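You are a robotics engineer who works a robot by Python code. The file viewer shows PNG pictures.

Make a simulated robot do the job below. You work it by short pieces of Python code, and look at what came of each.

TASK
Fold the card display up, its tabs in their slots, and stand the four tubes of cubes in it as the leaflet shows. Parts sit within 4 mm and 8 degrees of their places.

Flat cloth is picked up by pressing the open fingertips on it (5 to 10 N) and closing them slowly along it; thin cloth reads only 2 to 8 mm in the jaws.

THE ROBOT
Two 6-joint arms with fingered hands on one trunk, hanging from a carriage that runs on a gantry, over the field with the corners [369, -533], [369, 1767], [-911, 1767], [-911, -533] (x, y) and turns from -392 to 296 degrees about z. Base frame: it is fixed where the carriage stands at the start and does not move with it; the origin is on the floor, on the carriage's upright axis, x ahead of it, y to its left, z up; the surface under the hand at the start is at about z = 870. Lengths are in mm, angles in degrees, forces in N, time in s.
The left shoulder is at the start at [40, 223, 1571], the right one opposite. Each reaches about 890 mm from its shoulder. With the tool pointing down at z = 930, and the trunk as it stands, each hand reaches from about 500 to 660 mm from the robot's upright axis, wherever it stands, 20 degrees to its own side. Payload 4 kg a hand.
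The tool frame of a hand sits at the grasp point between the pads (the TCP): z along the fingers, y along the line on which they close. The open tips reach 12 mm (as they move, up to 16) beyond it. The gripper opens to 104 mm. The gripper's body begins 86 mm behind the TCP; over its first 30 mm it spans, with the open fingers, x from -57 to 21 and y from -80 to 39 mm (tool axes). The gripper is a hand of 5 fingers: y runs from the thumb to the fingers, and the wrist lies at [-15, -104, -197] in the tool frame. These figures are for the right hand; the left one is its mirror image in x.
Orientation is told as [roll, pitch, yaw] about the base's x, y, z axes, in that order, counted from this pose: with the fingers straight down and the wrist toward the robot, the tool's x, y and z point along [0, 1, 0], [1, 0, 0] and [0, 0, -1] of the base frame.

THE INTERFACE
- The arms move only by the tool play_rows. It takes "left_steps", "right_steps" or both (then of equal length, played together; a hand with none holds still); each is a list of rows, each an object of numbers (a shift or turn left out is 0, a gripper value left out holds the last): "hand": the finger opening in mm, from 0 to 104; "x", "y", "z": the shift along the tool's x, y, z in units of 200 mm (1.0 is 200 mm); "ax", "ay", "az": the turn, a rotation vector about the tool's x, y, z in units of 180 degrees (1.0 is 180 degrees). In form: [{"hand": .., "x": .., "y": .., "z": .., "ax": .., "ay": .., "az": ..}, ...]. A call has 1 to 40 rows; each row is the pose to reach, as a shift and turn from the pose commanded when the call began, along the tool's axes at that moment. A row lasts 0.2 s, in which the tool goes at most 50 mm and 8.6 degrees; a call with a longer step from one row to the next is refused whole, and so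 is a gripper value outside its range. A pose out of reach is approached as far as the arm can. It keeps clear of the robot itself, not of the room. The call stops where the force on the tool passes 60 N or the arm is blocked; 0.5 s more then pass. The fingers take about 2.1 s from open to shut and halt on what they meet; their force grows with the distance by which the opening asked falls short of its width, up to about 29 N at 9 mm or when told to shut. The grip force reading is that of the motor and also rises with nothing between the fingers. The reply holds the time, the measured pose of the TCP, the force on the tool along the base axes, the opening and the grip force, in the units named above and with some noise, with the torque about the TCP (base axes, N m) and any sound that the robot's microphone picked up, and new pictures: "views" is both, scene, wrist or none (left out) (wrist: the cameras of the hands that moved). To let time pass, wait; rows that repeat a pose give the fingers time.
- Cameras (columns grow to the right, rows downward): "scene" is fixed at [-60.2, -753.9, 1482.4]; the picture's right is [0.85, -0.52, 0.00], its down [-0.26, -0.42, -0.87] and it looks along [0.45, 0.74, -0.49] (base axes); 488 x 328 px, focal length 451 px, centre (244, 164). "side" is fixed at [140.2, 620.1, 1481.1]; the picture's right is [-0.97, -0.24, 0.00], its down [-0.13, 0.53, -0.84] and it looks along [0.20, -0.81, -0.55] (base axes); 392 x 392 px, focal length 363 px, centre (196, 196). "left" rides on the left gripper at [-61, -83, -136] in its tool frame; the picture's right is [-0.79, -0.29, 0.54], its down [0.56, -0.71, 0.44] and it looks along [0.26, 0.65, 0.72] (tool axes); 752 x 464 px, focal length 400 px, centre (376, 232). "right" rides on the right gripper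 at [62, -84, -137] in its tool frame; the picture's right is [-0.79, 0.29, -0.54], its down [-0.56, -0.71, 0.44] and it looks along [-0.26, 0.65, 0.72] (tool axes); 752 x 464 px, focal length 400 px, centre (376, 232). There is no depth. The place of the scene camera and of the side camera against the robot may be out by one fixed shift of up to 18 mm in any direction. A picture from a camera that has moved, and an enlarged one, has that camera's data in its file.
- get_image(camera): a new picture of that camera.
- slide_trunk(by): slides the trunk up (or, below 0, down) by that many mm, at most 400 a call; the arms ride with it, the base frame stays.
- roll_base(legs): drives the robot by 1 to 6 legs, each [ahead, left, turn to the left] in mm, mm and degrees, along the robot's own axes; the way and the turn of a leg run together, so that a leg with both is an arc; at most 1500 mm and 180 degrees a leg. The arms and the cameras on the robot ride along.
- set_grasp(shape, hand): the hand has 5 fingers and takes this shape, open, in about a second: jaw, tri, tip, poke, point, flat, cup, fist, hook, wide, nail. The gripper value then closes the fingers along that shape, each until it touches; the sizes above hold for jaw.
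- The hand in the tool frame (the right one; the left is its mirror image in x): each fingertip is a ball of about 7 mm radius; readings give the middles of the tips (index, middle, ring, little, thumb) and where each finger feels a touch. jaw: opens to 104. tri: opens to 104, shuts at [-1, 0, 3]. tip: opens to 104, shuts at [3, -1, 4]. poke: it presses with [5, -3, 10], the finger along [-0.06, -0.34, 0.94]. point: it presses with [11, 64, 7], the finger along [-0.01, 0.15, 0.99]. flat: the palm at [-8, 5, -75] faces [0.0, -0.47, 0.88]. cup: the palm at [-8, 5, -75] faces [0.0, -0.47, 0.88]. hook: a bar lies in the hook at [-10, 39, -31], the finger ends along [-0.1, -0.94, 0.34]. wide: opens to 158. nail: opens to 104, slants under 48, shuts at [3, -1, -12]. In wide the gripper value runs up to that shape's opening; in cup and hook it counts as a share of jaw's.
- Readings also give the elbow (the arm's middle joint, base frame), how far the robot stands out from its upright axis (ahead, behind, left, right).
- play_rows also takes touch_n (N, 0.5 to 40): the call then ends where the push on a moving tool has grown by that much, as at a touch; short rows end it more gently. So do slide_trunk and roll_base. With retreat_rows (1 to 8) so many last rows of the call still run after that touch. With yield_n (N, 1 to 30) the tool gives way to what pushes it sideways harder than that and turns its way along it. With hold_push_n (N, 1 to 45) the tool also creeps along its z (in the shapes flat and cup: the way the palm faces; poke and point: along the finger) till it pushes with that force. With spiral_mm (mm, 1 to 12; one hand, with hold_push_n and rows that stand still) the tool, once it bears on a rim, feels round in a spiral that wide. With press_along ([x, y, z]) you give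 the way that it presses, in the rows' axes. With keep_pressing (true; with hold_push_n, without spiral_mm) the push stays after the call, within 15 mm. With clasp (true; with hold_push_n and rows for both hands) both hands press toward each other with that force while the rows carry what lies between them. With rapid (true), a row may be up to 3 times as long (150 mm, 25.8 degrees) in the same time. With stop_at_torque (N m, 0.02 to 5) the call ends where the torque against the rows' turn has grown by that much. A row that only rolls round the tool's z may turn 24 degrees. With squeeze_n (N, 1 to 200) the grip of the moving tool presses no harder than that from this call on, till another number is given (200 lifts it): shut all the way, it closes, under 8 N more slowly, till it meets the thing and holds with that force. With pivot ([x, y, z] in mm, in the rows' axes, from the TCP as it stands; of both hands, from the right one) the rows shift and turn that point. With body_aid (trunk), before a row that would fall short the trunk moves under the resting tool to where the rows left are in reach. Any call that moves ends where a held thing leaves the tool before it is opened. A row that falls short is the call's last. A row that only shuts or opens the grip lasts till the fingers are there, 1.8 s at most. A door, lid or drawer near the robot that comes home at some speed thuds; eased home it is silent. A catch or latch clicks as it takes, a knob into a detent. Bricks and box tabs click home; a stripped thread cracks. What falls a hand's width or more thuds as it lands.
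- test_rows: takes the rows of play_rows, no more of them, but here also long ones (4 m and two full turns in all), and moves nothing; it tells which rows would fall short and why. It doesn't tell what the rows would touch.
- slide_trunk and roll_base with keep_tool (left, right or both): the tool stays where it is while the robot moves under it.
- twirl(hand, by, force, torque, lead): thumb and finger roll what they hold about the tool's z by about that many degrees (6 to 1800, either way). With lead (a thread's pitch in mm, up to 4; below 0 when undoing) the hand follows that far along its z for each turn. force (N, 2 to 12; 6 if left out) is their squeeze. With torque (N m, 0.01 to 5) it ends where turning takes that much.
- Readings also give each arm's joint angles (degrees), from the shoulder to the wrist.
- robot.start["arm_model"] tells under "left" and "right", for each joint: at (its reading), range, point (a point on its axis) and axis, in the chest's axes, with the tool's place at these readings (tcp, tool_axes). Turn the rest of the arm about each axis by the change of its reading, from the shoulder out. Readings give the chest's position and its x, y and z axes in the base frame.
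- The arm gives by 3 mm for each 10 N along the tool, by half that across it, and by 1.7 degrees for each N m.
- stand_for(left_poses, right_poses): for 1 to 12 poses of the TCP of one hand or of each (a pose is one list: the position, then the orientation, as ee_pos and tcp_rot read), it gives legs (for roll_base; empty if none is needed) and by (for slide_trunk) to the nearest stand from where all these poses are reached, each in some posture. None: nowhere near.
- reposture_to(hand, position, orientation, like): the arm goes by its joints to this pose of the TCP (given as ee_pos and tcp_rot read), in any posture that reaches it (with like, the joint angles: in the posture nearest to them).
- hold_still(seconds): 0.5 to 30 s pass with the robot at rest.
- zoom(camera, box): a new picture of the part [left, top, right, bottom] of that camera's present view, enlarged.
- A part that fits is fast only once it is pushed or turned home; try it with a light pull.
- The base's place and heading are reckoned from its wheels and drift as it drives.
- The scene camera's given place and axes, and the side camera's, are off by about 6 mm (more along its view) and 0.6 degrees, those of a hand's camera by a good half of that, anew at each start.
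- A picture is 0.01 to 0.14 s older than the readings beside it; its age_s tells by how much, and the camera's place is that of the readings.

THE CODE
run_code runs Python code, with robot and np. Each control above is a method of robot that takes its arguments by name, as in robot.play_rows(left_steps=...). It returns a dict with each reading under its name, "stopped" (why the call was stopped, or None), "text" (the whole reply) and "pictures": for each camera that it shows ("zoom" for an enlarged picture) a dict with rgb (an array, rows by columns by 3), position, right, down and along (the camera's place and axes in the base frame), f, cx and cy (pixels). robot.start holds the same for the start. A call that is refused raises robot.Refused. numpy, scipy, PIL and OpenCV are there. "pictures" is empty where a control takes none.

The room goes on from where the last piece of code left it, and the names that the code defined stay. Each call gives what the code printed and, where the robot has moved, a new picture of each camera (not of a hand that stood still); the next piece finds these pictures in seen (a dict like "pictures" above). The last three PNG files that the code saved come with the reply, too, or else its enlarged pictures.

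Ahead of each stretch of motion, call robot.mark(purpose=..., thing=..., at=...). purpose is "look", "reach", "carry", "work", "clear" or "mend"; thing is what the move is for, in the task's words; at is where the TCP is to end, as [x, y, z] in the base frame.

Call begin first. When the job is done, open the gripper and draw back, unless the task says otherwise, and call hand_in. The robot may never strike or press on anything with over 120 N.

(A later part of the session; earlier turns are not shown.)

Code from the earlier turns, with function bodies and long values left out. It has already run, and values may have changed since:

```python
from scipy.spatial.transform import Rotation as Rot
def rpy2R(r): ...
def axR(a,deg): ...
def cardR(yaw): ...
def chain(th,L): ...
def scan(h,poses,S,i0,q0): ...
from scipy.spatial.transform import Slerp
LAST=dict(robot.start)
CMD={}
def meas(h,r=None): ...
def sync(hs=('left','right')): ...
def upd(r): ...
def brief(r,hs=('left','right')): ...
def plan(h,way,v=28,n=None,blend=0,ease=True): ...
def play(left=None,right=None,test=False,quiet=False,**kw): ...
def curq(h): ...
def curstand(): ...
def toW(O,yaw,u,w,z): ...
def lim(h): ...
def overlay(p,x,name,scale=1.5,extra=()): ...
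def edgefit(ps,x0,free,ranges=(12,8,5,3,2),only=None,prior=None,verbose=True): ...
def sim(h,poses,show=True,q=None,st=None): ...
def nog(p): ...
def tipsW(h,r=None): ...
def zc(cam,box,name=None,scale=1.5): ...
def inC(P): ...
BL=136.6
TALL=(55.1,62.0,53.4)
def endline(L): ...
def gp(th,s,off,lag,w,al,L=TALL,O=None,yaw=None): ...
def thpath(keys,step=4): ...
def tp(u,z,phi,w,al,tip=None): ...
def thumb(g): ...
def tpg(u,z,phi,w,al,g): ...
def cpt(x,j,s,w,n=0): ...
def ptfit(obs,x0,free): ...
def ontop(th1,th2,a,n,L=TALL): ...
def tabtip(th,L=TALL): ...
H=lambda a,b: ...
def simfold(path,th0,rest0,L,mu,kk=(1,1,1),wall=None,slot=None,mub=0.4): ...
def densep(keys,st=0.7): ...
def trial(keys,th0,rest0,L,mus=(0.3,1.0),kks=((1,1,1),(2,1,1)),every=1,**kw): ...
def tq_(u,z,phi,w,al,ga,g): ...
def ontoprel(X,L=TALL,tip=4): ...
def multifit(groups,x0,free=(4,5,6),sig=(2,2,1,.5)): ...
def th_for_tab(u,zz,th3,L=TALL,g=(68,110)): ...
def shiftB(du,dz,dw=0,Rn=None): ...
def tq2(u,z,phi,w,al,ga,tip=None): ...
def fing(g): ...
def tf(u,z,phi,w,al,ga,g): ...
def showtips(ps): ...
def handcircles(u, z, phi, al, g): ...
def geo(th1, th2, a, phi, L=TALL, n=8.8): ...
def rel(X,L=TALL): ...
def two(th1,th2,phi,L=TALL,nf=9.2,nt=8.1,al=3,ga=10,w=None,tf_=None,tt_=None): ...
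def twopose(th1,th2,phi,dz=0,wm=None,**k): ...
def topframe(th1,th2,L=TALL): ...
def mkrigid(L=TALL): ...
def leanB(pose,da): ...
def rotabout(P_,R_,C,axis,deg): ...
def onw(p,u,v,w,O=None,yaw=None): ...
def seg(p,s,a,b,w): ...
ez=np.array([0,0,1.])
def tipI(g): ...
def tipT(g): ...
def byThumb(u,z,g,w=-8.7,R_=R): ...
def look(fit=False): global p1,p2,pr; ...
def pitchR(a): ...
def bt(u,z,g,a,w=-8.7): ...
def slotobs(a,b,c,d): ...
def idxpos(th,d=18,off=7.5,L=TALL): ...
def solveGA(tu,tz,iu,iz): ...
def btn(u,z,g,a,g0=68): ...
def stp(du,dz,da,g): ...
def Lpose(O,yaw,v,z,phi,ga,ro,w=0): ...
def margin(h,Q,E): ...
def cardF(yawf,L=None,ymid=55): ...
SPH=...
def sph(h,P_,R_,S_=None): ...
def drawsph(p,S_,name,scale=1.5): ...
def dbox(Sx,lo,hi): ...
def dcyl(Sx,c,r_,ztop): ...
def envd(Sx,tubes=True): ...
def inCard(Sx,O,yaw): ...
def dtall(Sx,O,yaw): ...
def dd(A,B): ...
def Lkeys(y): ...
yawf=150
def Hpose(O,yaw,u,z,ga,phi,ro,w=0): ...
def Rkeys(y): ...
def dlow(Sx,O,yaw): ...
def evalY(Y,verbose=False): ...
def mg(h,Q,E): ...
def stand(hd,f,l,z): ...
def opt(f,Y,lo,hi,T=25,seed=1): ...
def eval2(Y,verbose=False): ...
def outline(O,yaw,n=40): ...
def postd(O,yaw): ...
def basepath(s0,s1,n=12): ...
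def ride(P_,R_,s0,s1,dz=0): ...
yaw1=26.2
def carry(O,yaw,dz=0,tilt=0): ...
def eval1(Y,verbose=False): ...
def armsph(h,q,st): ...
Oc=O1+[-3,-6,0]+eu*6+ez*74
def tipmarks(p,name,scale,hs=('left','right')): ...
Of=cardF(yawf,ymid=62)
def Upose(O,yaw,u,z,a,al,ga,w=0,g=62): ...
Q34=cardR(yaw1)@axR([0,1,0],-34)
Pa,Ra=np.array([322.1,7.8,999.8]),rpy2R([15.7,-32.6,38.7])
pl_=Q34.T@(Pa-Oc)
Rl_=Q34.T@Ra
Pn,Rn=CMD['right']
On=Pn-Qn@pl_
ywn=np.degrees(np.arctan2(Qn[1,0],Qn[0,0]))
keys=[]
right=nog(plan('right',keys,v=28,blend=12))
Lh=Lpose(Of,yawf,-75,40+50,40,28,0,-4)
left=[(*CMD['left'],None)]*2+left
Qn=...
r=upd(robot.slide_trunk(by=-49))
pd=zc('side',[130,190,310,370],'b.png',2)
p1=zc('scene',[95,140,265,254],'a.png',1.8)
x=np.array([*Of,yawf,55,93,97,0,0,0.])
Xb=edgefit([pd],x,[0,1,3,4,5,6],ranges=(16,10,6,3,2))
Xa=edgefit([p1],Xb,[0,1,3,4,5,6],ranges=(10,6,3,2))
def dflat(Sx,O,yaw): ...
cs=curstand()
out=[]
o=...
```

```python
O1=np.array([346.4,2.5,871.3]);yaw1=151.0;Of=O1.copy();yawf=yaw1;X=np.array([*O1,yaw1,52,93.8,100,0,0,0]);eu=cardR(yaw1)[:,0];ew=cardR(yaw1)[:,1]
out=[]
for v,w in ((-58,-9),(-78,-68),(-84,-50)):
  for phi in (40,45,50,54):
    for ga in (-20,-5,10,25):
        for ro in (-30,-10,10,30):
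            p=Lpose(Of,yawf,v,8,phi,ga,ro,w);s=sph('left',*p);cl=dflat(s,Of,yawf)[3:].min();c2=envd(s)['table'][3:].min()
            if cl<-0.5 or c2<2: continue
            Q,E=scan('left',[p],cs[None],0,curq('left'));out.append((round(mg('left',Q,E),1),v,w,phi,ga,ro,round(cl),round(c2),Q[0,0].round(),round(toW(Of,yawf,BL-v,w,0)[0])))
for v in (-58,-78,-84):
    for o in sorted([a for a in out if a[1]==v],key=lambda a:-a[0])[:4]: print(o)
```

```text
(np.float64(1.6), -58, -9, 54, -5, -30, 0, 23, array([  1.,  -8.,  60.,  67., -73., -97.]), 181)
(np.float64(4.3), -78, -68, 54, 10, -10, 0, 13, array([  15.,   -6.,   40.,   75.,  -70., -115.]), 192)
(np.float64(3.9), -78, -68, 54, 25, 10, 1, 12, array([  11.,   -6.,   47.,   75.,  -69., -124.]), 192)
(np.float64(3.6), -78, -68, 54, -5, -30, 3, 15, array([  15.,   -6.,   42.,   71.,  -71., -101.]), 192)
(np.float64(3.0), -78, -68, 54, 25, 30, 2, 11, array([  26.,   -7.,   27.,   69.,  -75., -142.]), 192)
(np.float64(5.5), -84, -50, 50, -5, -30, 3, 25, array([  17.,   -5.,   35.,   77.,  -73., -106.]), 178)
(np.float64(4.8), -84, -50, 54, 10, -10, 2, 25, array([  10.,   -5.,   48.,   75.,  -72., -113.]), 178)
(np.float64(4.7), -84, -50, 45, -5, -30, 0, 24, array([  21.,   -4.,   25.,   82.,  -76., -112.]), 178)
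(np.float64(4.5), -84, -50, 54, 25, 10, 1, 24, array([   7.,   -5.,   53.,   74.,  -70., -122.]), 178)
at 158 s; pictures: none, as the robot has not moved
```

```python
Ph,Rh=Lpose(O1,yaw1,-59,10,55,-5,-28,-8)
way=nog(plan('left',[(Ph+[0,0,14],Rh,104),(Ph,Rh,104)],v=30,blend=8));print(len(way))
t=play(left=way,test=True)
if 'short' not in t['text'] or 'no row' in t['text'].lower():
    robot.mark(purpose='reach',thing='card (hold it down with the left index)',at=Ph.round().tolist())
    r=play(left=way)
    def press(h,N,n=4,keep=True):
        P_,R_=CMD[h];kw={h:[(P_,R_,None)]*n}
        return play(**kw,hold_push_n=N,press_along=(R_.T@np.array([0,0,-1.])).tolist(),keep_pressing=keep)
    r=press('left',8)
    print([inC(t).round(1).tolist() for t in tipsW('left')])
```

```text
7
every row is in reach
left fingertips at the last pose, as now bent (base frame): [[177.0, 105.0, 880.0], [94.0, 144.0, 886.0], [93.0, 161.0, 885.0], [92.0, 177.0, 883.0], [136.0, 107.0, 888.0]]
left off target [-1.8  0.1  1.1] 0.2
t 160.4 stopped: None
  left [124.9, 115.8, 846.7] [-18.4, -30.4, -1.0] F [-1.5, -0.4, 1.0] M [0.03, 0.01, 0.01] w 96.0 gf 0.0 q [1.4, -8.4, 0.0, 61.1, 65.2, -74.4, -96.7]
  | left_touch: [-, -, [29.9, 14.8, -28.6], -, [-13.7, 5.1, -19.5]]
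  | right_touch: [[10.6, 31.5, 4.4], [-8.9, 28.6, 2.7], [-27.5, 25.2, -0.4], -, [-1.4, -32.6, 0.9]]
  | left joints allow a turn about the tool's z of: [40.0, -20.0]
  | robot x, y, heading: [-2.5, -154.0, 70.4]
  | chest position: [-4.9, -153.8, 1511.6]
left off target [-0.5  1.9 -2.6] 0.3
t 161.7 stopped: None
  left [126.2, 117.6, 843.0] [-18.3, -30.7, -1.1] F [-1.4, -1.4, 4.4] M [0.03, -0.12, 0.03] w 0.5 gf 0.1 q [2.3, -8.2, 0.0, 59.2, 66.0, -74.0, -98.0]
  | left_mean force: [-0.91, -0.32, 4.21]
  | left_still pressing with: 8
  | left_touch: [[-9.9, 60.8, 4.4], -, [30.2, 14.3, -29.1], -, [-14.1, 7.0, -20.1]]
  | right_mean force: [0.13, -0.93, 1.33]
  | right_touch: [[10.0, 32.5, 5.0], [-9.0, 29.4, 3.9], [-28.0, 24.8, 0.3], -, [0.0, -32.5, 0.9]]
  | left joints allow a turn about the tool's z of: [40.0, -20.0]
  | robot x, y, heading: [-2.5, -154.0, 70.4]
  | chest position: [-5.0, -153.9, 1511.6]
[[196.9, -8.9, 8.4], [289.1, -2.9, 11.4], [300.8, -16.6, 11.6], [308.4, -31.5, 9.5], [234.6, 8.4, 15.0]]
at 162 s; pictures: scene, left, side
```

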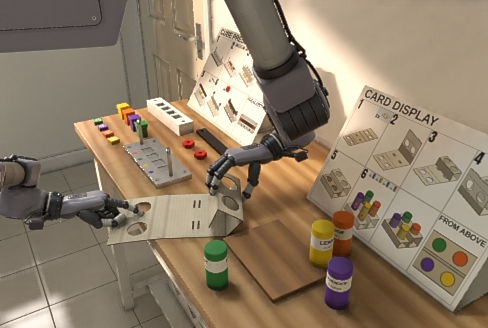

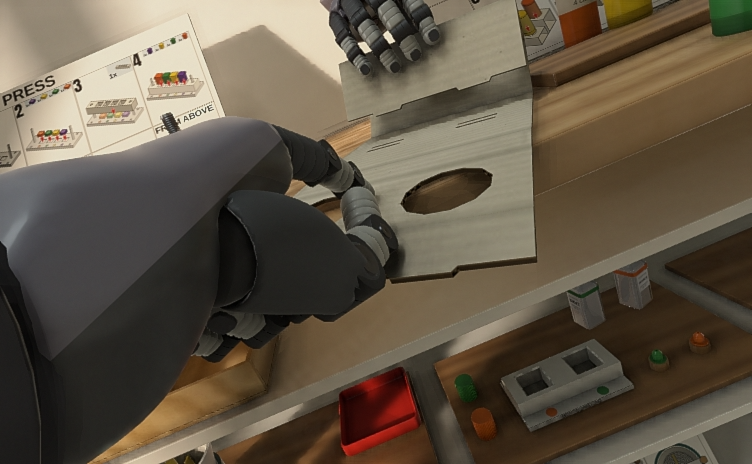

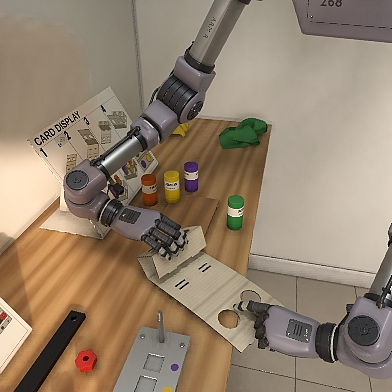

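```python
SPH[7]=(-10,17,-37,11);SPH[8]=(-29,14,-39,11);SPH[9]=(-46,10,-47,11);SPH[20]=(15,8,-30,11)
p1=zc('scene',[95,165,265,260],'a.png',1.8);pd=zc('side',[130,190,310,370],'b.png',2)
x=X.copy();Xa=edgefit([p1],x,[0,1,3,4,5,6,7,8,9],ranges=(8,5,3,2));Xb=edgefit([pd],x,[0,1,3,4,5,6,9],ranges=(8,5,3,2))
overlay(p1,Xa,'c.png',1.8)
```

```text
fit [346.5, 5.6, 871.3, 151.8, 48.5, 100.7, 98.5, 3.8, -12.0, 18.3] n 497 inl 340
fit [345.9, -2.7, 871.3, 150.2, 47.1, 101.1, 100.5, 0.0, 0.0, -17.7] n 601 inl 357
at 162 s; pictures: a.png, b.png, c.png
```

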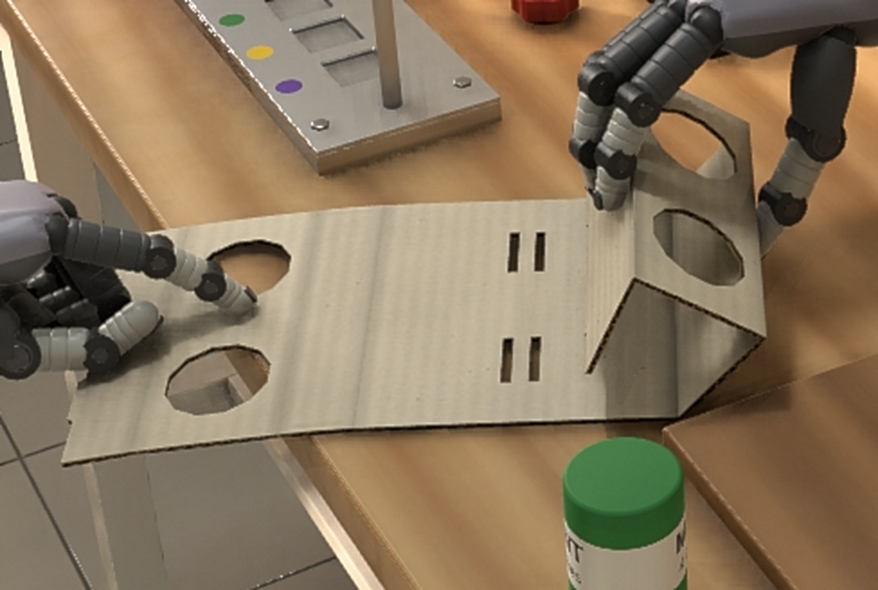

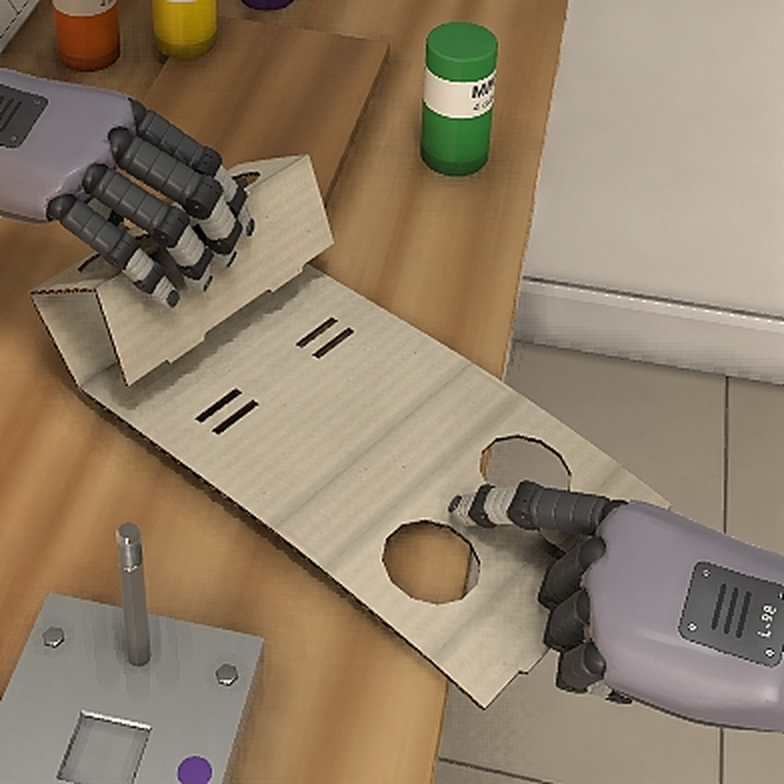

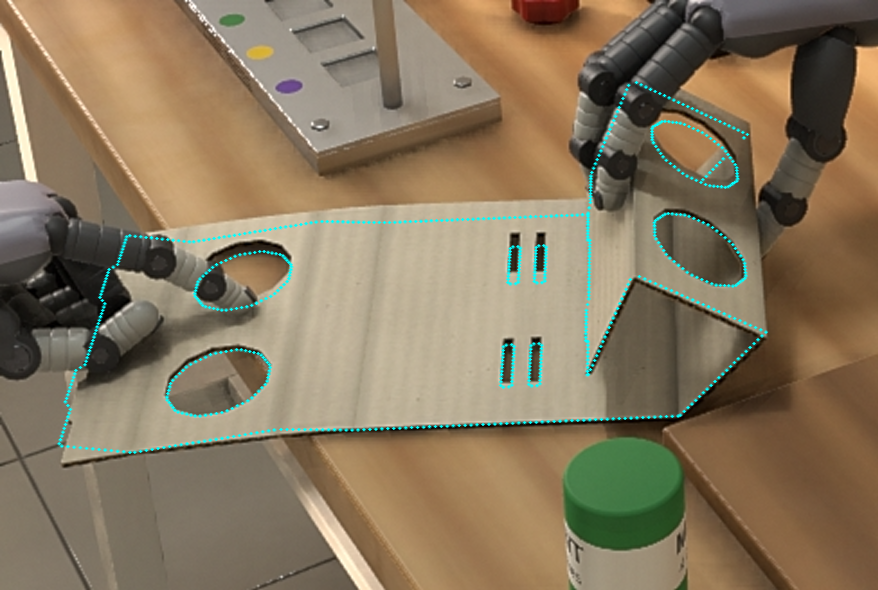

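```python
s=sph('left',*meas('left'));print(np.sort(dflat(s,O1,yaw1))[:5].round(1),np.argsort(dflat(s,O1,yaw1))[:5])
cs=curstand()
def evalT(Y,verbose=False):
    st=np.array([Y[0],Y[1],Y[2],Y[3]]);s2=np.array([Y[0],Y[1],Y[2],Y[4]]);ro,ga,f0,f2=Y[5:9]
    ph=Lpose(Of,yawf,-52,8,Y[12],Y[13],Y[14],-4);s=sph('left',*ph);c0=min(dflat(s,Of,yawf)[3:].min(),envd(s)['table'][3:].min())
    pl=Lkeys([ro,ga,f0,f2,50,ro])[:3];prr=[Hpose(Of,yawf,189,8,*Y[9:12],-4)]
    cl=min(min(v[3:].min() for v in envd(sph('left',*p)).values()) for p in pl)
    c2=dbox(inCard(sph('left',*pl[2]),Of,yawf),np.array([0,-78,-2.]),np.array([232,78,5.]))[3:].min()
    s=sph('right',*prr[0]);cr=min(min(v[3:].min() for v in envd(s).values()),dtall(s,Of,yawf)[3:].min(),dflat(s,Of,yawf)[3:].min())
    ch=dd(sph('left',*pl[2]),s)[1:,1:].min()
    QH,EH=scan('left',[ph],st[None],0,np.array([10,0,70,60,-70,-110.]))
    QL,EL=scan('left',[pl[0],pl[2]],s2[None],1,np.array([10,0,70,80,-70,-110.]));QR,ER=scan('right',prr,s2[None],0,np.array([10,0,70,60,-80,-100.]))
    QC,EC=scan('right',[carry(Of,yawf,0,33),carry(Of,yawf,0,15),carry(Of,yawf,-8,-4)],st[None],2,np.array([10,0,70,30,-90,-110.]))
    m=[mg('left',QH,EH),mg('left',QL,EL),mg('right',QR,ER),mg('right',QC,EC)+2,(min(QL[0,:,2].min(),QC[0,:,2].min())-24)*.6]
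    if verbose: print(st.round(),s2[3].round(),'cl',round(c0),round(cl),round(c2),round(cr),round(ch),'m',np.round(m,1));print(QH[0].round(),QL[0].round(),QR[0].round(),QC[0].round())
    return min(min(m),5)-max(0,7-c0)-max(0,12-cl)-max(0,7-c2)-max(0,12-cr)-max(0,12-ch)-np.linalg.norm(st[:2]-cs[:2])/200-abs(Y[3]-cs[3])/100
YT=opt(evalT,[cs[0]+50,cs[1]-20,72,1512,1430,2,25,28,40,-23,80,-3,70,0,0],[-80,-280,50,1480,1350,-30,-25,26,36,-70,60,-70,55,-30,-30],[140,-100,90,1580,1580,80,40,33,55,30,88,60,85,40,60],50)
```

```text
[-8.2 -5.9 -4.6 -0.8  5.2] [20  8  7  0 19]
-3.1 [  31. -189.   70. 1508. 1409.   -3.    8.   28.   39.  -25.   81.   -3.   72.    9.   15.]
[  31. -189.   70. 1508.] 1409.0 cl 7 32 7 12 25 m [-2.8  6.  -2.2  6.4  1.1]
[[   7.   -9.   68.   42.  -86. -111.]] [[  20.    5.   26.   99. -100. -131.]
 [   4.    1.   66.   89.  -89. -108.]] [[-27.  -9. 121.  29. -72. -65.]] [[   5.   21.   69.   85. -106.  -98.]
 [   1.   14.   85.   65. -105.  -83.]
 [   2.    2.   86.   36. -108.  -78.]]
at 162 s; pictures: none, as the robot has not moved
```

```python
out=[]
for v,w in ((-88,-69),(-82,-70),(-92,-70),(-98,-71)):
  for phi in (48,54,60,66):
    for ga in (-10,0,10,20,30):
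        for ro in (-30,-15,0,15,30):
            p=Lpose(Of,yawf,v,8,phi,ga,ro,w);s=sph('left',*p);cl=dflat(s,Of,yawf)[3:].min();c2=envd(s)['table'][3:].min()
            if cl<4 or c2<4: continue
            Q,E=scan('left',[p],cs[None],0,curq('left'));out.append((round(mg('left',Q,E),1),v,w,phi,ga,ro,round(cl),round(c2),Q[0,0].round(),round(toW(Of,yawf,BL-v,w,0)[0])))
for v in (-82,-88,-92,-98):
    for o in sorted([a for a in out if a[1]==v],key=lambda a:-a[0])[:4]: print(o)
```

```text
(np.float64(2.6), -82, -70, 60, 0, -15, 5, 17, array([  16.,   -7.,   44.,   64.,  -74., -107.]), 189)
(np.float64(2.6), -82, -70, 60, 10, 0, 5, 16, array([  17.,   -7.,   44.,   64.,  -74., -115.]), 189)
(np.float64(2.1), -82, -70, 60, 20, 15, 5, 16, array([  15.,   -8.,   47.,   63.,  -74., -121.]), 189)
(np.float64(2.0), -82, -70, 60, -10, -30, 5, 18, array([ 15.,  -8.,  48.,  61., -74., -97.]), 189)
(np.float64(4.4), -88, -69, 54, 0, -30, 4, 21, array([ 10.,  -6.,  50.,  72., -69., -97.]), 183)
(np.float64(3.7), -88, -69, 54, -10, -30, 6, 21, array([  28.,   -5.,   18.,   73.,  -72., -112.]), 183)
(np.float64(3.2), -88, -69, 60, 0, -15, 7, 21, array([  16.,   -7.,   45.,   64.,  -74., -107.]), 183)
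(np.float64(3.2), -88, -69, 60, 10, 0, 5, 20, array([  16.,   -7.,   45.,   65.,  -74., -115.]), 183)
(np.float64(4.8), -92, -70, 54, 0, -30, 6, 24, array([ 10.,  -5.,  49.,  73., -69., -98.]), 180)
(np.float64(3.6), -92, -70, 60, 0, -15, 7, 24, array([  16.,   -6.,   44.,   64.,  -74., -107.]), 180)
(np.float64(3.6), -92, -70, 60, 10, 0, 6, 23, array([  17.,   -6.,   44.,   65.,  -74., -115.]), 180)
(np.float64(3.2), -92, -70, 60, 10, -15, 7, 24, array([   6.,   -7.,   59.,   66.,  -68., -100.]), 180)
(np.float64(6.0), -98, -71, 54, 10, -15, 4, 27, array([  12.,   -4.,   45.,   77.,  -70., -110.]), 176)
(np.float64(5.7), -98, -71, 48, 30, 30, 4, 24, array([  24.,   -4.,   27.,   78.,  -75., -148.]), 176)
(np.float64(5.4), -98, -71, 54, 0, -30, 7, 28, array([ 11.,  -5.,  49.,  73., -69., -98.]), 176)
(np.float64(5.3), -98, -71, 54, -10, -30, 8, 27, array([  24.,   -4.,   28.,   71.,  -74., -107.]), 176)
at 162 s; pictures: none, as the robot has not moved
```

```python
sync(['left']);P_,R_=CMD['left']
Ph,Rh=Lpose(O1,yaw1,-87,10,60,0,-15,-68)
sl=Slerp([0,1],Rot.from_matrix([R_,Rh]))
way=nog(plan('left',[(P_+[0,0,20],R_,104),((P_+Ph)/2+[0,0,22],sl(.5).as_matrix(),104),(Ph+[0,0,12],Rh,104),(Ph,Rh,104)],v=24,blend=8));print(len(way))
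t=play(left=way,test=True)
if 'every row is in reach' in t['text']:
    robot.mark(purpose='mend',thing='card (hold it down at the far corner, knuckles clear)',at=Ph.round().tolist())
    r=play(left=way);r=press('left',8,5)
    print([inC(t).round(1).tolist() for t in tipsW('left')])
    p1=zc('scene',[95,165,265,260],'a.png',1.8);pd=zc('side',[130,190,310,370],'b.png',2)
    Xa=edgefit([p1],X,[0,1,3,4,5,6],ranges=(8,5,3,2));Xb=edgefit([pd],X,[0,1,3,4,5,6],ranges=(8,5,3,2))
    overlay(p1,Xa,'a.png',1.8)
```

```text
7
every row is in reach
left fingertips at the last pose, as now bent (base frame): [[183.0, 169.0, 880.0], [104.0, 216.0, 892.0], [103.0, 233.0, 893.0], [105.0, 249.0, 894.0], [142.0, 175.0, 887.0]]
left off target [-1.3 -0.2 -1.5] 0.5
t 163.4 stopped: None
  left [131.4, 192.1, 847.1] [-8.8, -28.5, -11.5] F [-0.4, -0.4, 1.1] M [-0.01, -0.02, -0.04] w 96.1 gf 0.0 q [14.7, -6.9, 0.0, 47.5, 63.2, -74.4, -105.2]
  | left_touch: [[-9.8, 59.3, 5.4], -, -, -, -]
  | right_touch: [[9.6, 32.3, 4.5], [-8.8, 28.7, 2.7], [-27.5, 24.9, -0.3], -, [-0.2, -31.8, 1.1]]
  | left joints allow a turn about the tool's z of: [10.0, -40.0]
  | robot x, y, heading: [-2.5, -154.0, 70.4]
  | chest position: [-4.9, -153.7, 1511.6]
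left off target [-0.4 -0.2 -5.6] 0.4
t 164.9 stopped: None
  left [132.3, 192.1, 843.0] [-8.8, -29.2, -11.6] F [-1.3, -0.6, 5.3] M [-0.13, -0.3, -0.07] w 0.0 gf 0.1 q [16.6, -6.5, 0.0, 43.0, 64.9, -73.7, -107.8]
  | left_mean force: [-1.21, 0.15, 4.03]
  | left_still pressing with: 8
  | left_touch: [[-11.0, 62.2, 2.4], -, -, -, -]
  | right_mean force: [-0.01, 0.34, -0.33]
  | right_touch: [[10.0, 31.3, 3.9], [-9.0, 28.6, 2.8], -, -, [0.3, -31.6, 1.3]]
  | left joints allow a turn about the tool's z of: [10.0, -40.0]
  | robot x, y, heading: [-2.5, -154.0, 70.4]
  | chest position: [-5.0, -153.7, 1511.6]
[[222.4, -68.0, 6.2], [315.8, -69.7, 15.5], [324.6, -84.8, 17.8], [332.0, -100.1, 18.6], [262.6, -53.0, 13.1]]
fit [346.5, 4.8, 871.3, 151.6, 51.8, 94.6, 100.4, 0.0, 0.0, 0.0] n 629 inl 578
fit [345.5, 0.4, 871.3, 150.6, 49.9, 95.4, 100.1, 0.0, 0.0, 0.0] n 643 inl 587
at 165 s; pictures: scene, left, side, b.png, a.png
```

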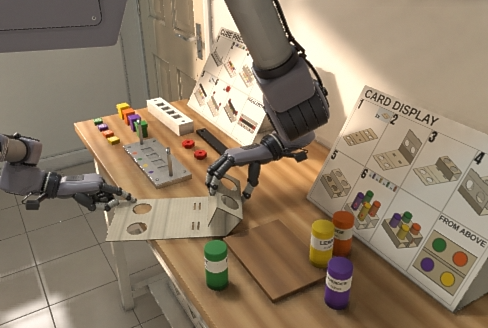

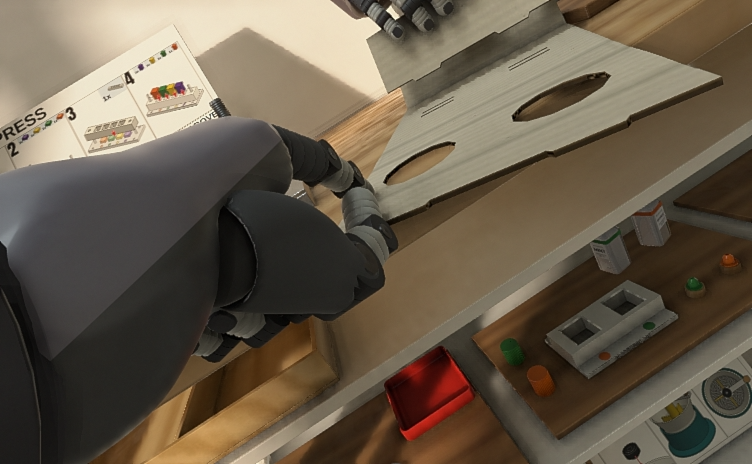

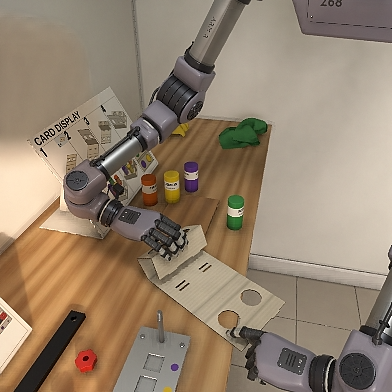

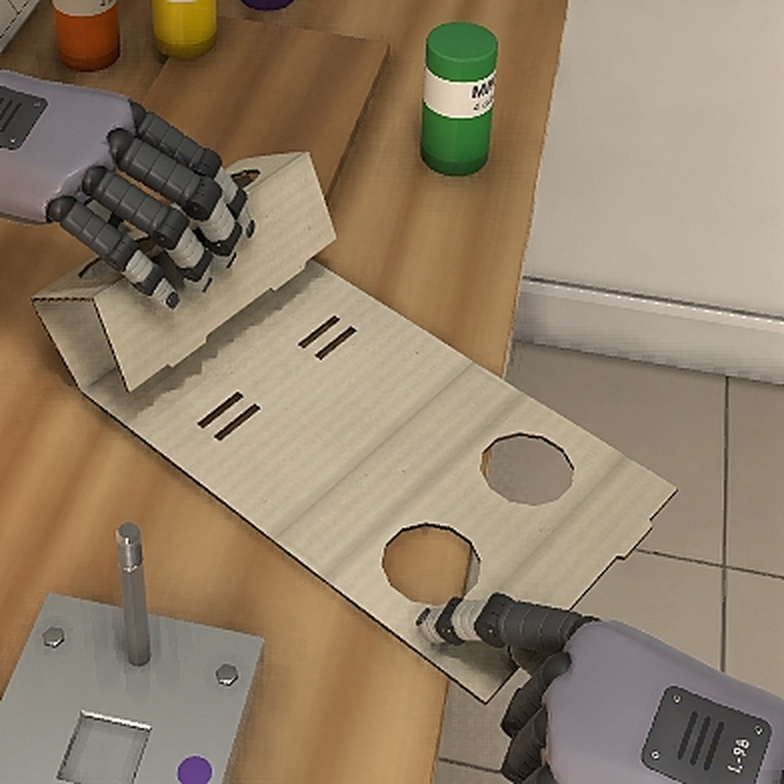

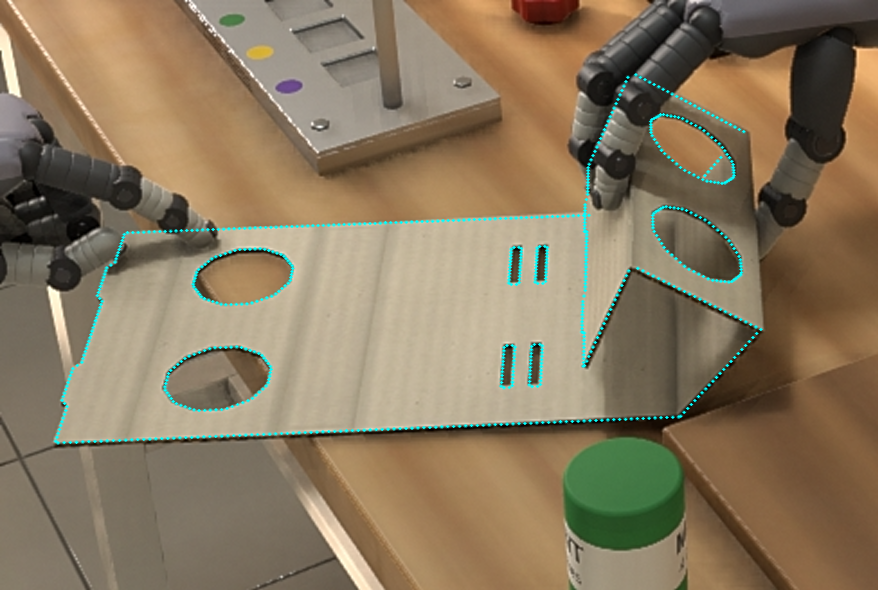

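```python
O1=np.array([346.0,2.6,871.3]);yaw1=151.1;X=np.array([*O1,yaw1,51,95,100,0,0,0]);eu=cardR(yaw1)[:,0];ew=cardR(yaw1)[:,1]
T=np.array([inC(t) for t in tipsW('right')]);print(T.round(1))
def onpanel(Pc,th,L,j,dz=0):
    pts,_=chain(th,L);e=(pts[j+1]-pts[j])/L[j];n=np.array([-e[1],e[0]]);q=np.array([Pc[0],Pc[2]-dz])-pts[j];return np.array([q@e,q@n]).round(1)
print('thumb',onpanel(T[4],X[4:7],TALL,0,1.5),'fingers',[onpanel(t,X[4:7],TALL,2,1.5) for t in T[:3]])
P,R=CMD['right'];Pm,Rm=meas('right');print('cmd-meas',cardR(yaw1).T@(P-Pm))
Thw=tipsW('right')[4];tl=Rm.T@(Thw-Pm);s_,n_=onpanel(T[4],X[4:7],TALL,0,1.5)
right=[]
for f in (.07,.2,.36,.53,.7,.85,.95,1,1):
    t1=np.radians(51+38.5*f);e=np.array([-np.cos(t1),np.sin(t1)]);n=np.array([-e[1],e[0]]);q=e*(s_-1.5*f)+n*n_
    R_=axR(ew,24*f)@R;g=60+5*f;tt=tl+np.array([0,-(g-60)/2*.6,0])
    right.append((toW(O1,yaw1,q[0],T[4][1],q[1]+1.5*max(0,1-3*f))-R_@tt+(P-Pm),R_,None if f<.5 else 65))
print(q);sim('right',right[::4])
```

```text
[[ 24.7  13.3  74.1]
 [ 30.   -4.6  68.7]
 [ 30.8 -24.   64.7]
 [ 33.2 -48.3  69.9]
 [-35.7  -6.6  33. ]]
thumb [46.9  8. ] fingers [array([7.7, 5.3]), array([14.8,  7.9]), array([18.8,  7.1])]
cmd-meas [-0.4  0.1  0.4]
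[-8.4 45.3]
[[   2   26   69   88 -106 -101    0    3]
 [  -3   21   85   73 -103  -85    0   16]
 [  -3   17   89   63 -104  -80    0   10]]
at 165 s; pictures: none, as the robot has not moved
```

```python
robot.mark(purpose='mend',thing='tall step of the card display (fold it up and reseat its tabs)',at=right[-1][0].round().tolist())
r=play(right=right)
def look2(free=(0,1,3,4,5,6),x0=None,hands=('right',),sbox=[175,175,265,235],dbox_=[135,225,225,315]):
    global p1,pd,Xa,Xb
    for h in hands: print(h,[inC(t).round(1).tolist() for t in tipsW(h)],'F',(cardR(yaw1).T@np.array(LAST[h+'_ft_force'])).round(1))
    p1=zc('scene',sbox);pd=zc('side',dbox_);x0=X if x0 is None else x0
    Xa=edgefit([p1],x0,list(free),ranges=(18,12,8,5,3,2));Xb=edgefit([pd],Xa,list(free),ranges=(14,8,5,3,2))
    overlay(p1,Xa,'a.png',1.8);overlay(pd,Xb,'b.png',1.8)
x=X.copy();x[4:7]=(89,81,95);look2(x0=x)
print(tabtip(Xa[4:7],TALL),tabtip(Xb[4:7],TALL))
pz=zc('right',[215,200,375,340],'d.png',1.2)
```

```text
right off target [-0.5  0.4  0.8] 0.3
t 167.2 stopped: None
  right [319.8, 19.5, 925.8] [20.4, -7.9, 160.6] F [1.1, -1.3, 0.3] M [-0.01, -0.02, -0.01] w 65.4 gf 2.7 q [-3.1, 16.8, 0.0, 89.6, 62.8, -104.1, -80.3]
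  | left_still pressing with: 8
  | left_touch: [[-11.5, 61.2, 3.1], -, -, -, -]
  | right_touch: [[9.8, 34.4, 5.0], [-9.0, 32.4, 5.2], -, -, [-0.8, -36.0, 2.8]]
  | right joints allow a turn about the tool's z of: [120.0, -10.0]
  | robot x, y, heading: [-2.5, -154.0, 70.4]
  | chest position: [-4.7, -153.8, 1511.6]
right [[69.5, 14.5, 60.3], [70.9, -3.8, 52.6], [71.9, -23.0, 48.5], [73.9, -46.6, 53.1], [-10.2, -6.8, 46.3]] F [-1.6  0.6  0.3]
fit [346.5, 6.0, 871.3, 151.7, 86.4, 85.1, 92.7, 0.0, 0.0, 0.0] n 290 inl 181
fit [342.3, 3.0, 871.3, 150.8, 81.6, 88.1, 82.8, 0.0, 0.0, 0.0] n 310 inl 236
[63.6  8.1] [69.9 11.7]
at 167 s; pictures: scene, right, left, side, a.png, b.png, d.png
```

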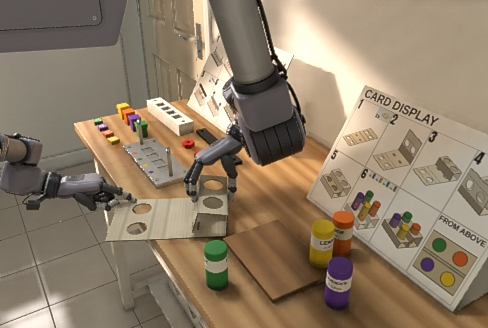

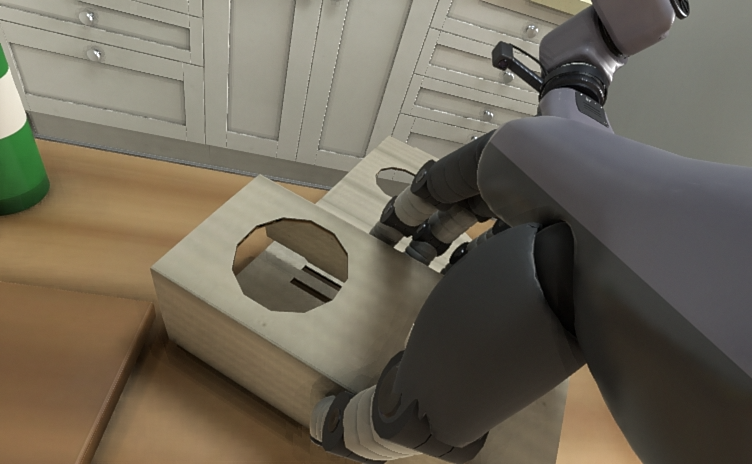

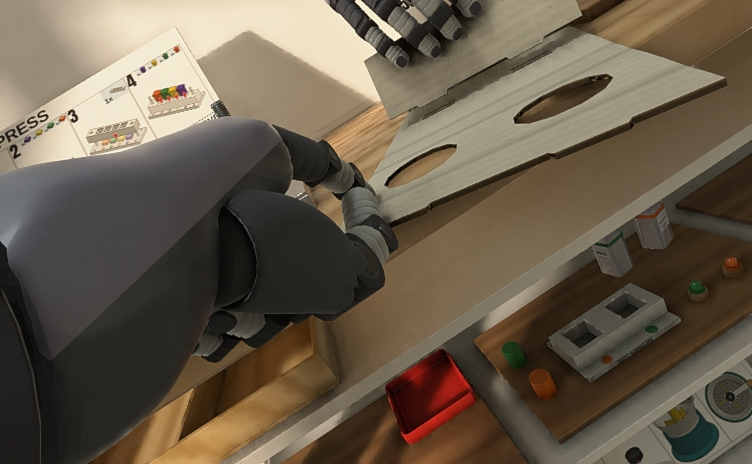

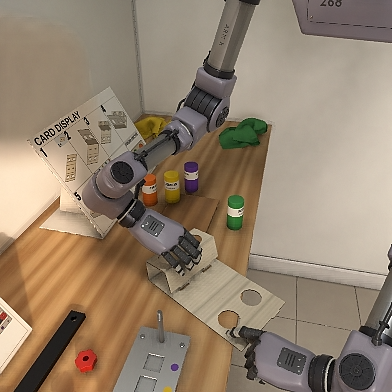

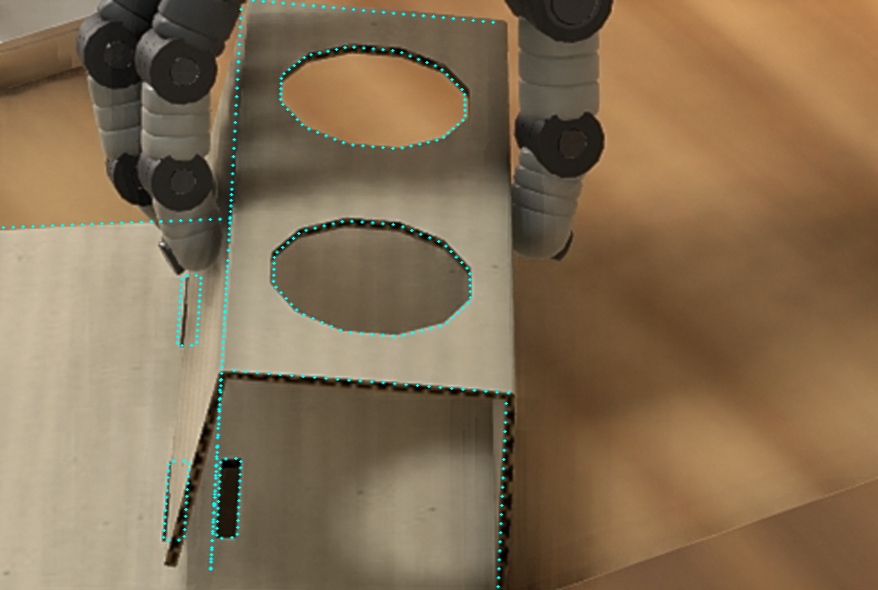

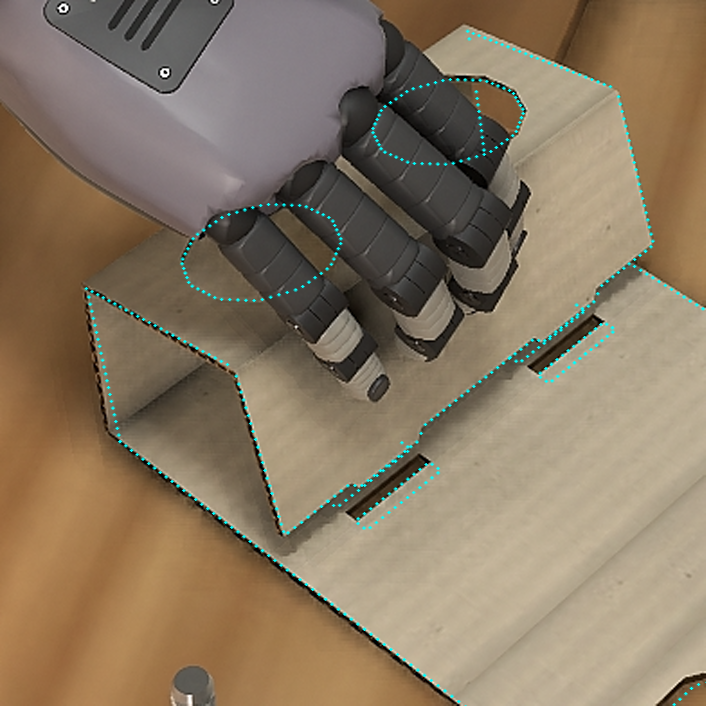

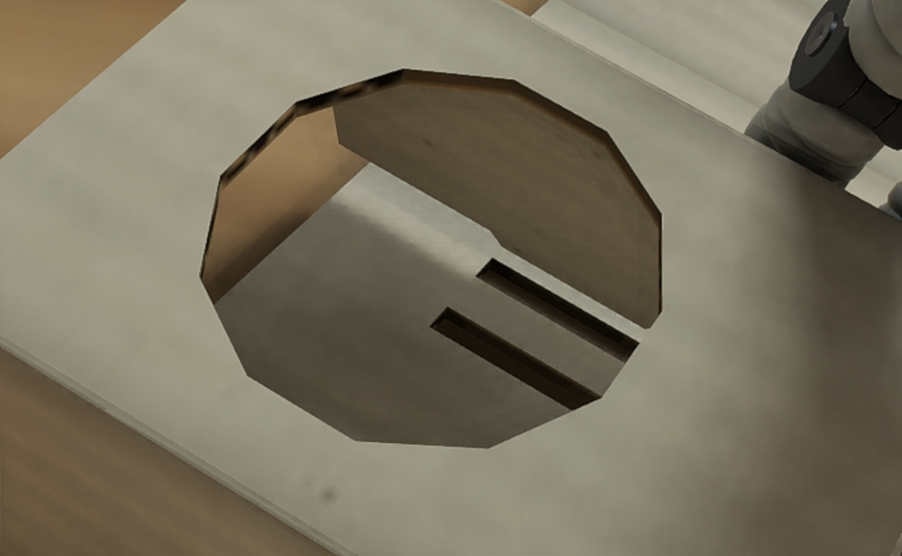

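```python
P,R=CMD['right'];Th=P+R@tipT(65)
def stp(du,dz,da,g):
    P_,R_=rotabout(P,R,Th,ew,da);return P_+eu*du+ez*dz,R_,g
ps=[stp(0.3,-0.5,1,None),stp(1,-1.5,3,None),stp(2,-2.7,5,None),stp(3,-3.6,6.3,None),stp(3.3,-4,6.6,None),stp(3.3,-4,6.6,None)]
sim('right',ps[-1:])
r=play(right=ps,squeeze_n=10)
x=X.copy();x[4:7]=(89,88,85);x[:2]=(345.5,4.5);look2(x0=x,sbox=[175,185,265,245])
print(tabtip(Xa[4:7],TALL),tabtip(Xb[4:7],TALL))
pz=zc('right',[215,200,375,340],'d.png',1.2)
```

```text
[[  -3   13   90   53 -105  -78    0   10]]
right off target [1.2 0.9 1.2] 0.3
t 168.9 stopped: None
  right [318.0, 21.9, 917.6] [22.0, -1.4, 160.7] F [-0.6, -1.0, 1.4] M [-0.02, -0.01, 0.01] w 65.1 gf 2.7 q [-2.4, 12.4, 0.0, 90.1, 52.3, -105.8, -78.3]
  | left_still pressing with: 8
  | left_touch: [[-11.6, 59.9, 4.4], -, -, -, -]
  | right_touch: [[9.7, 33.8, 5.5], [-9.2, 31.6, 5.4], [-27.6, 28.5, 2.4], -, [0.2, -36.7, 3.4]]
  | right joints allow a turn about the tool's z of: [100.0, -10.0]
  | robot x, y, heading: [-2.5, -154.0, 70.4]
  | chest position: [-4.7, -153.8, 1511.6]
right [[70.6, 12.7, 46.7], [73.1, -4.8, 39.8], [73.7, -24.0, 35.4], [76.8, -48.2, 40.4], [-8.1, -8.2, 42.9]] F [0.  1.2 1.4]
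fit [345.2, 2.4, 871.3, 150.9, 91.1, 88.7, 79.5, 0.0, 0.0, 0.0] n 291 inl 265
fit [345.5, 2.1, 871.3, 150.9, 90.8, 88.4, 79.6, 0.0, 0.0, 0.0] n 275 inl 261
[73.5 -0.1] [73.7  0.6]
at 169 s; pictures: scene, right, side, a.png, b.png, d.png
```

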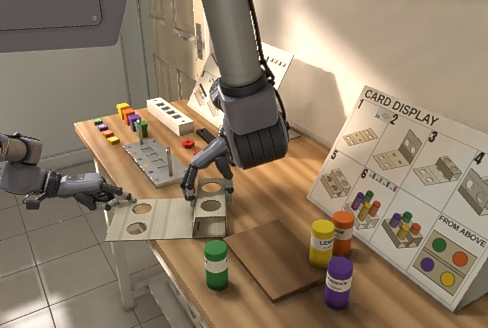

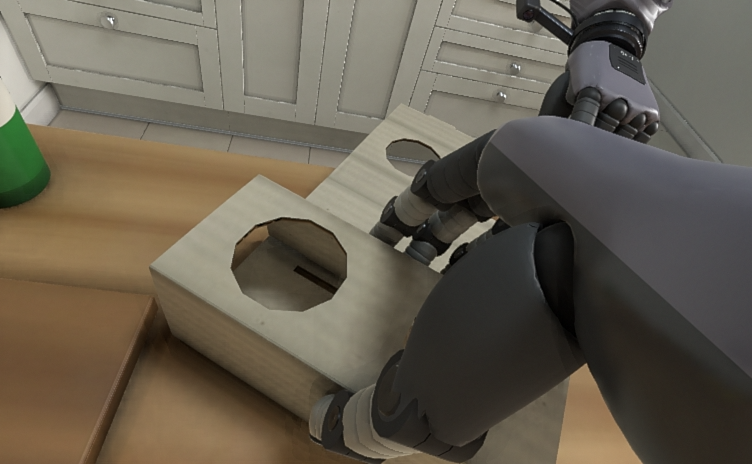

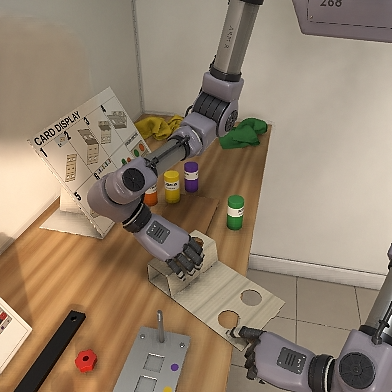

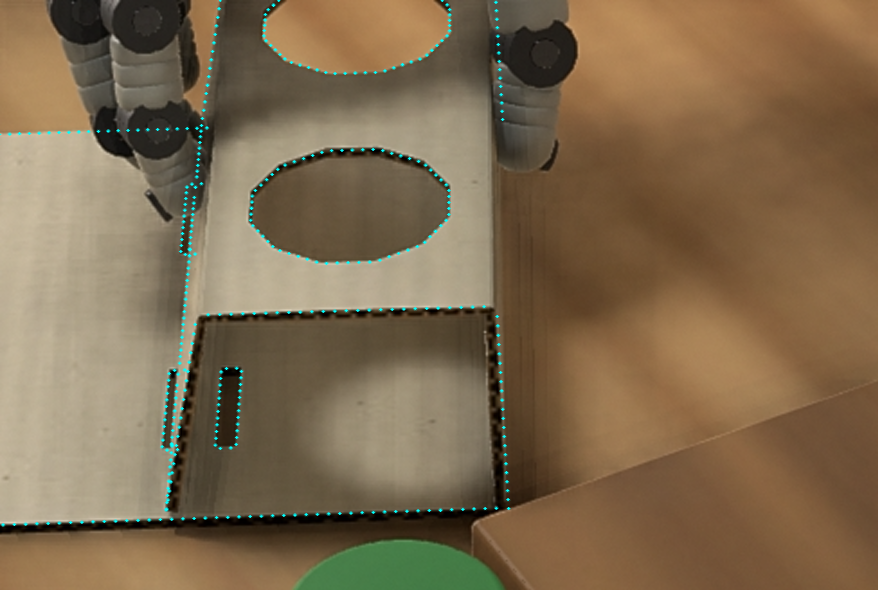

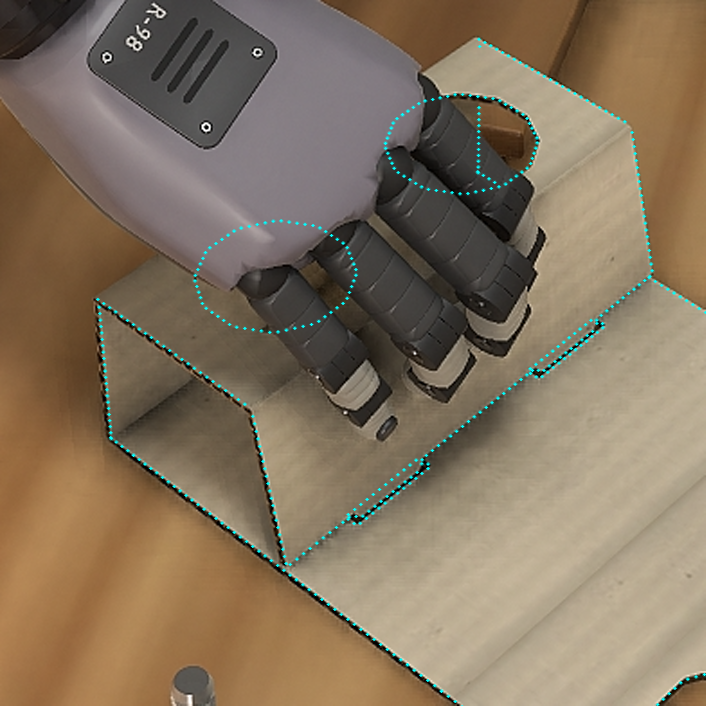

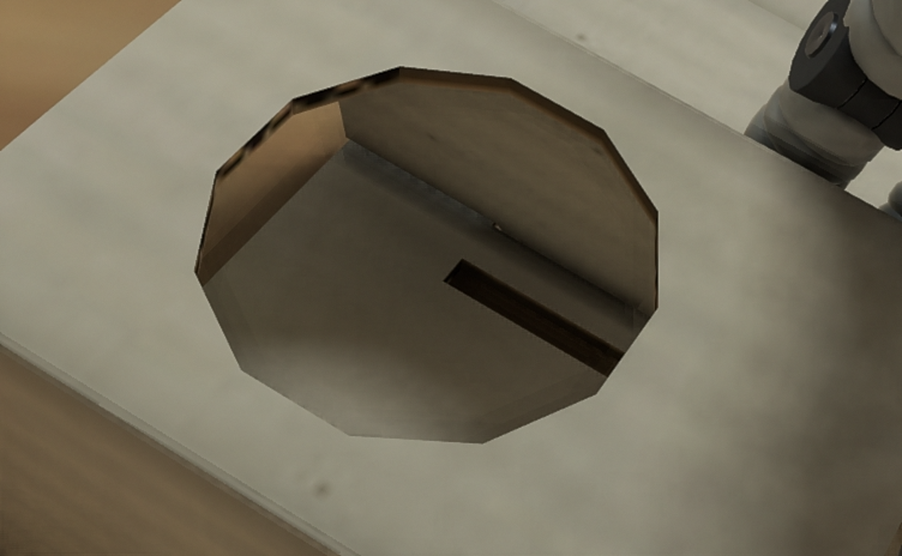

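```python
O1=np.array([345.4,2.3,871.3]);yaw1=150.9;X=np.array([*O1,yaw1,91,88.5,79.5,0,0,0]);eu=cardR(yaw1)[:,0];ew=cardR(yaw1)[:,1]
P,R=CMD['right'];Th=P+R@tipT(65)
ps=[stp(0,0.5,-1.5,None),stp(0,1,-3.6,None),stp(-0.3,1.2,-4.4,None),stp(-1.2,1.2,-4.4,60),stp(-1.8,1,-4.2,60),stp(-1.8,1,-4.2,60)]
r=play(right=ps)
x=X.copy();x[4:7]=(90,85,90);look2(x0=x,sbox=[175,185,265,245])
print(tabtip(Xa[4:7],TALL),tabtip(Xb[4:7],TALL))
pz=zc('right',[215,200,375,340],'d.png',1.2)
```

```text
right off target [ 1.2 -0.2 -0.2] 0.2
t 170.9 stopped: None
  right [319.9, 19.7, 920.1] [20.9, -5.4, 160.8] F [2.5, -2.0, 0.9] M [-0.02, -0.03, -0.06] w 62.1 gf 6.0 q [-2.8, 14.9, 0.0, 89.5, 58.5, -104.7, -79.7]
  | left_still pressing with: 8
  | left_touch: [[-11.3, 60.2, 3.8], -, -, -, -]
  | right_touch: [[10.3, 32.8, 4.3], [-8.8, 28.7, 2.8], -, -, [0.1, -33.7, 4.1]]
  | right joints allow a turn about the tool's z of: [110.0, -10.0]
  | robot x, y, heading: [-2.5, -154.0, 70.4]
  | chest position: [-4.6, -153.8, 1511.6]
right [[66.1, 13.9, 51.9], [66.5, -4.0, 44.8], [67.0, -23.9, 41.3], [72.7, -47.7, 45.0], [-8.7, -7.3, 43.3]] F [-3.2  0.5  0.9]
fit [344.8, 2.4, 871.3, 150.7, 90.9, 83.6, 92.2, 0.0, 0.0, 0.0] n 258 inl 238
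fit [345.1, 1.8, 871.3, 150.7, 90.1, 85.0, 96.4, 0.0, 0.0, 0.0] n 350 inl 306
[65.8  4.7] [60.4  4. ]
at 171 s; pictures: scene, right, left, side, a.png, b.png, d.png
```

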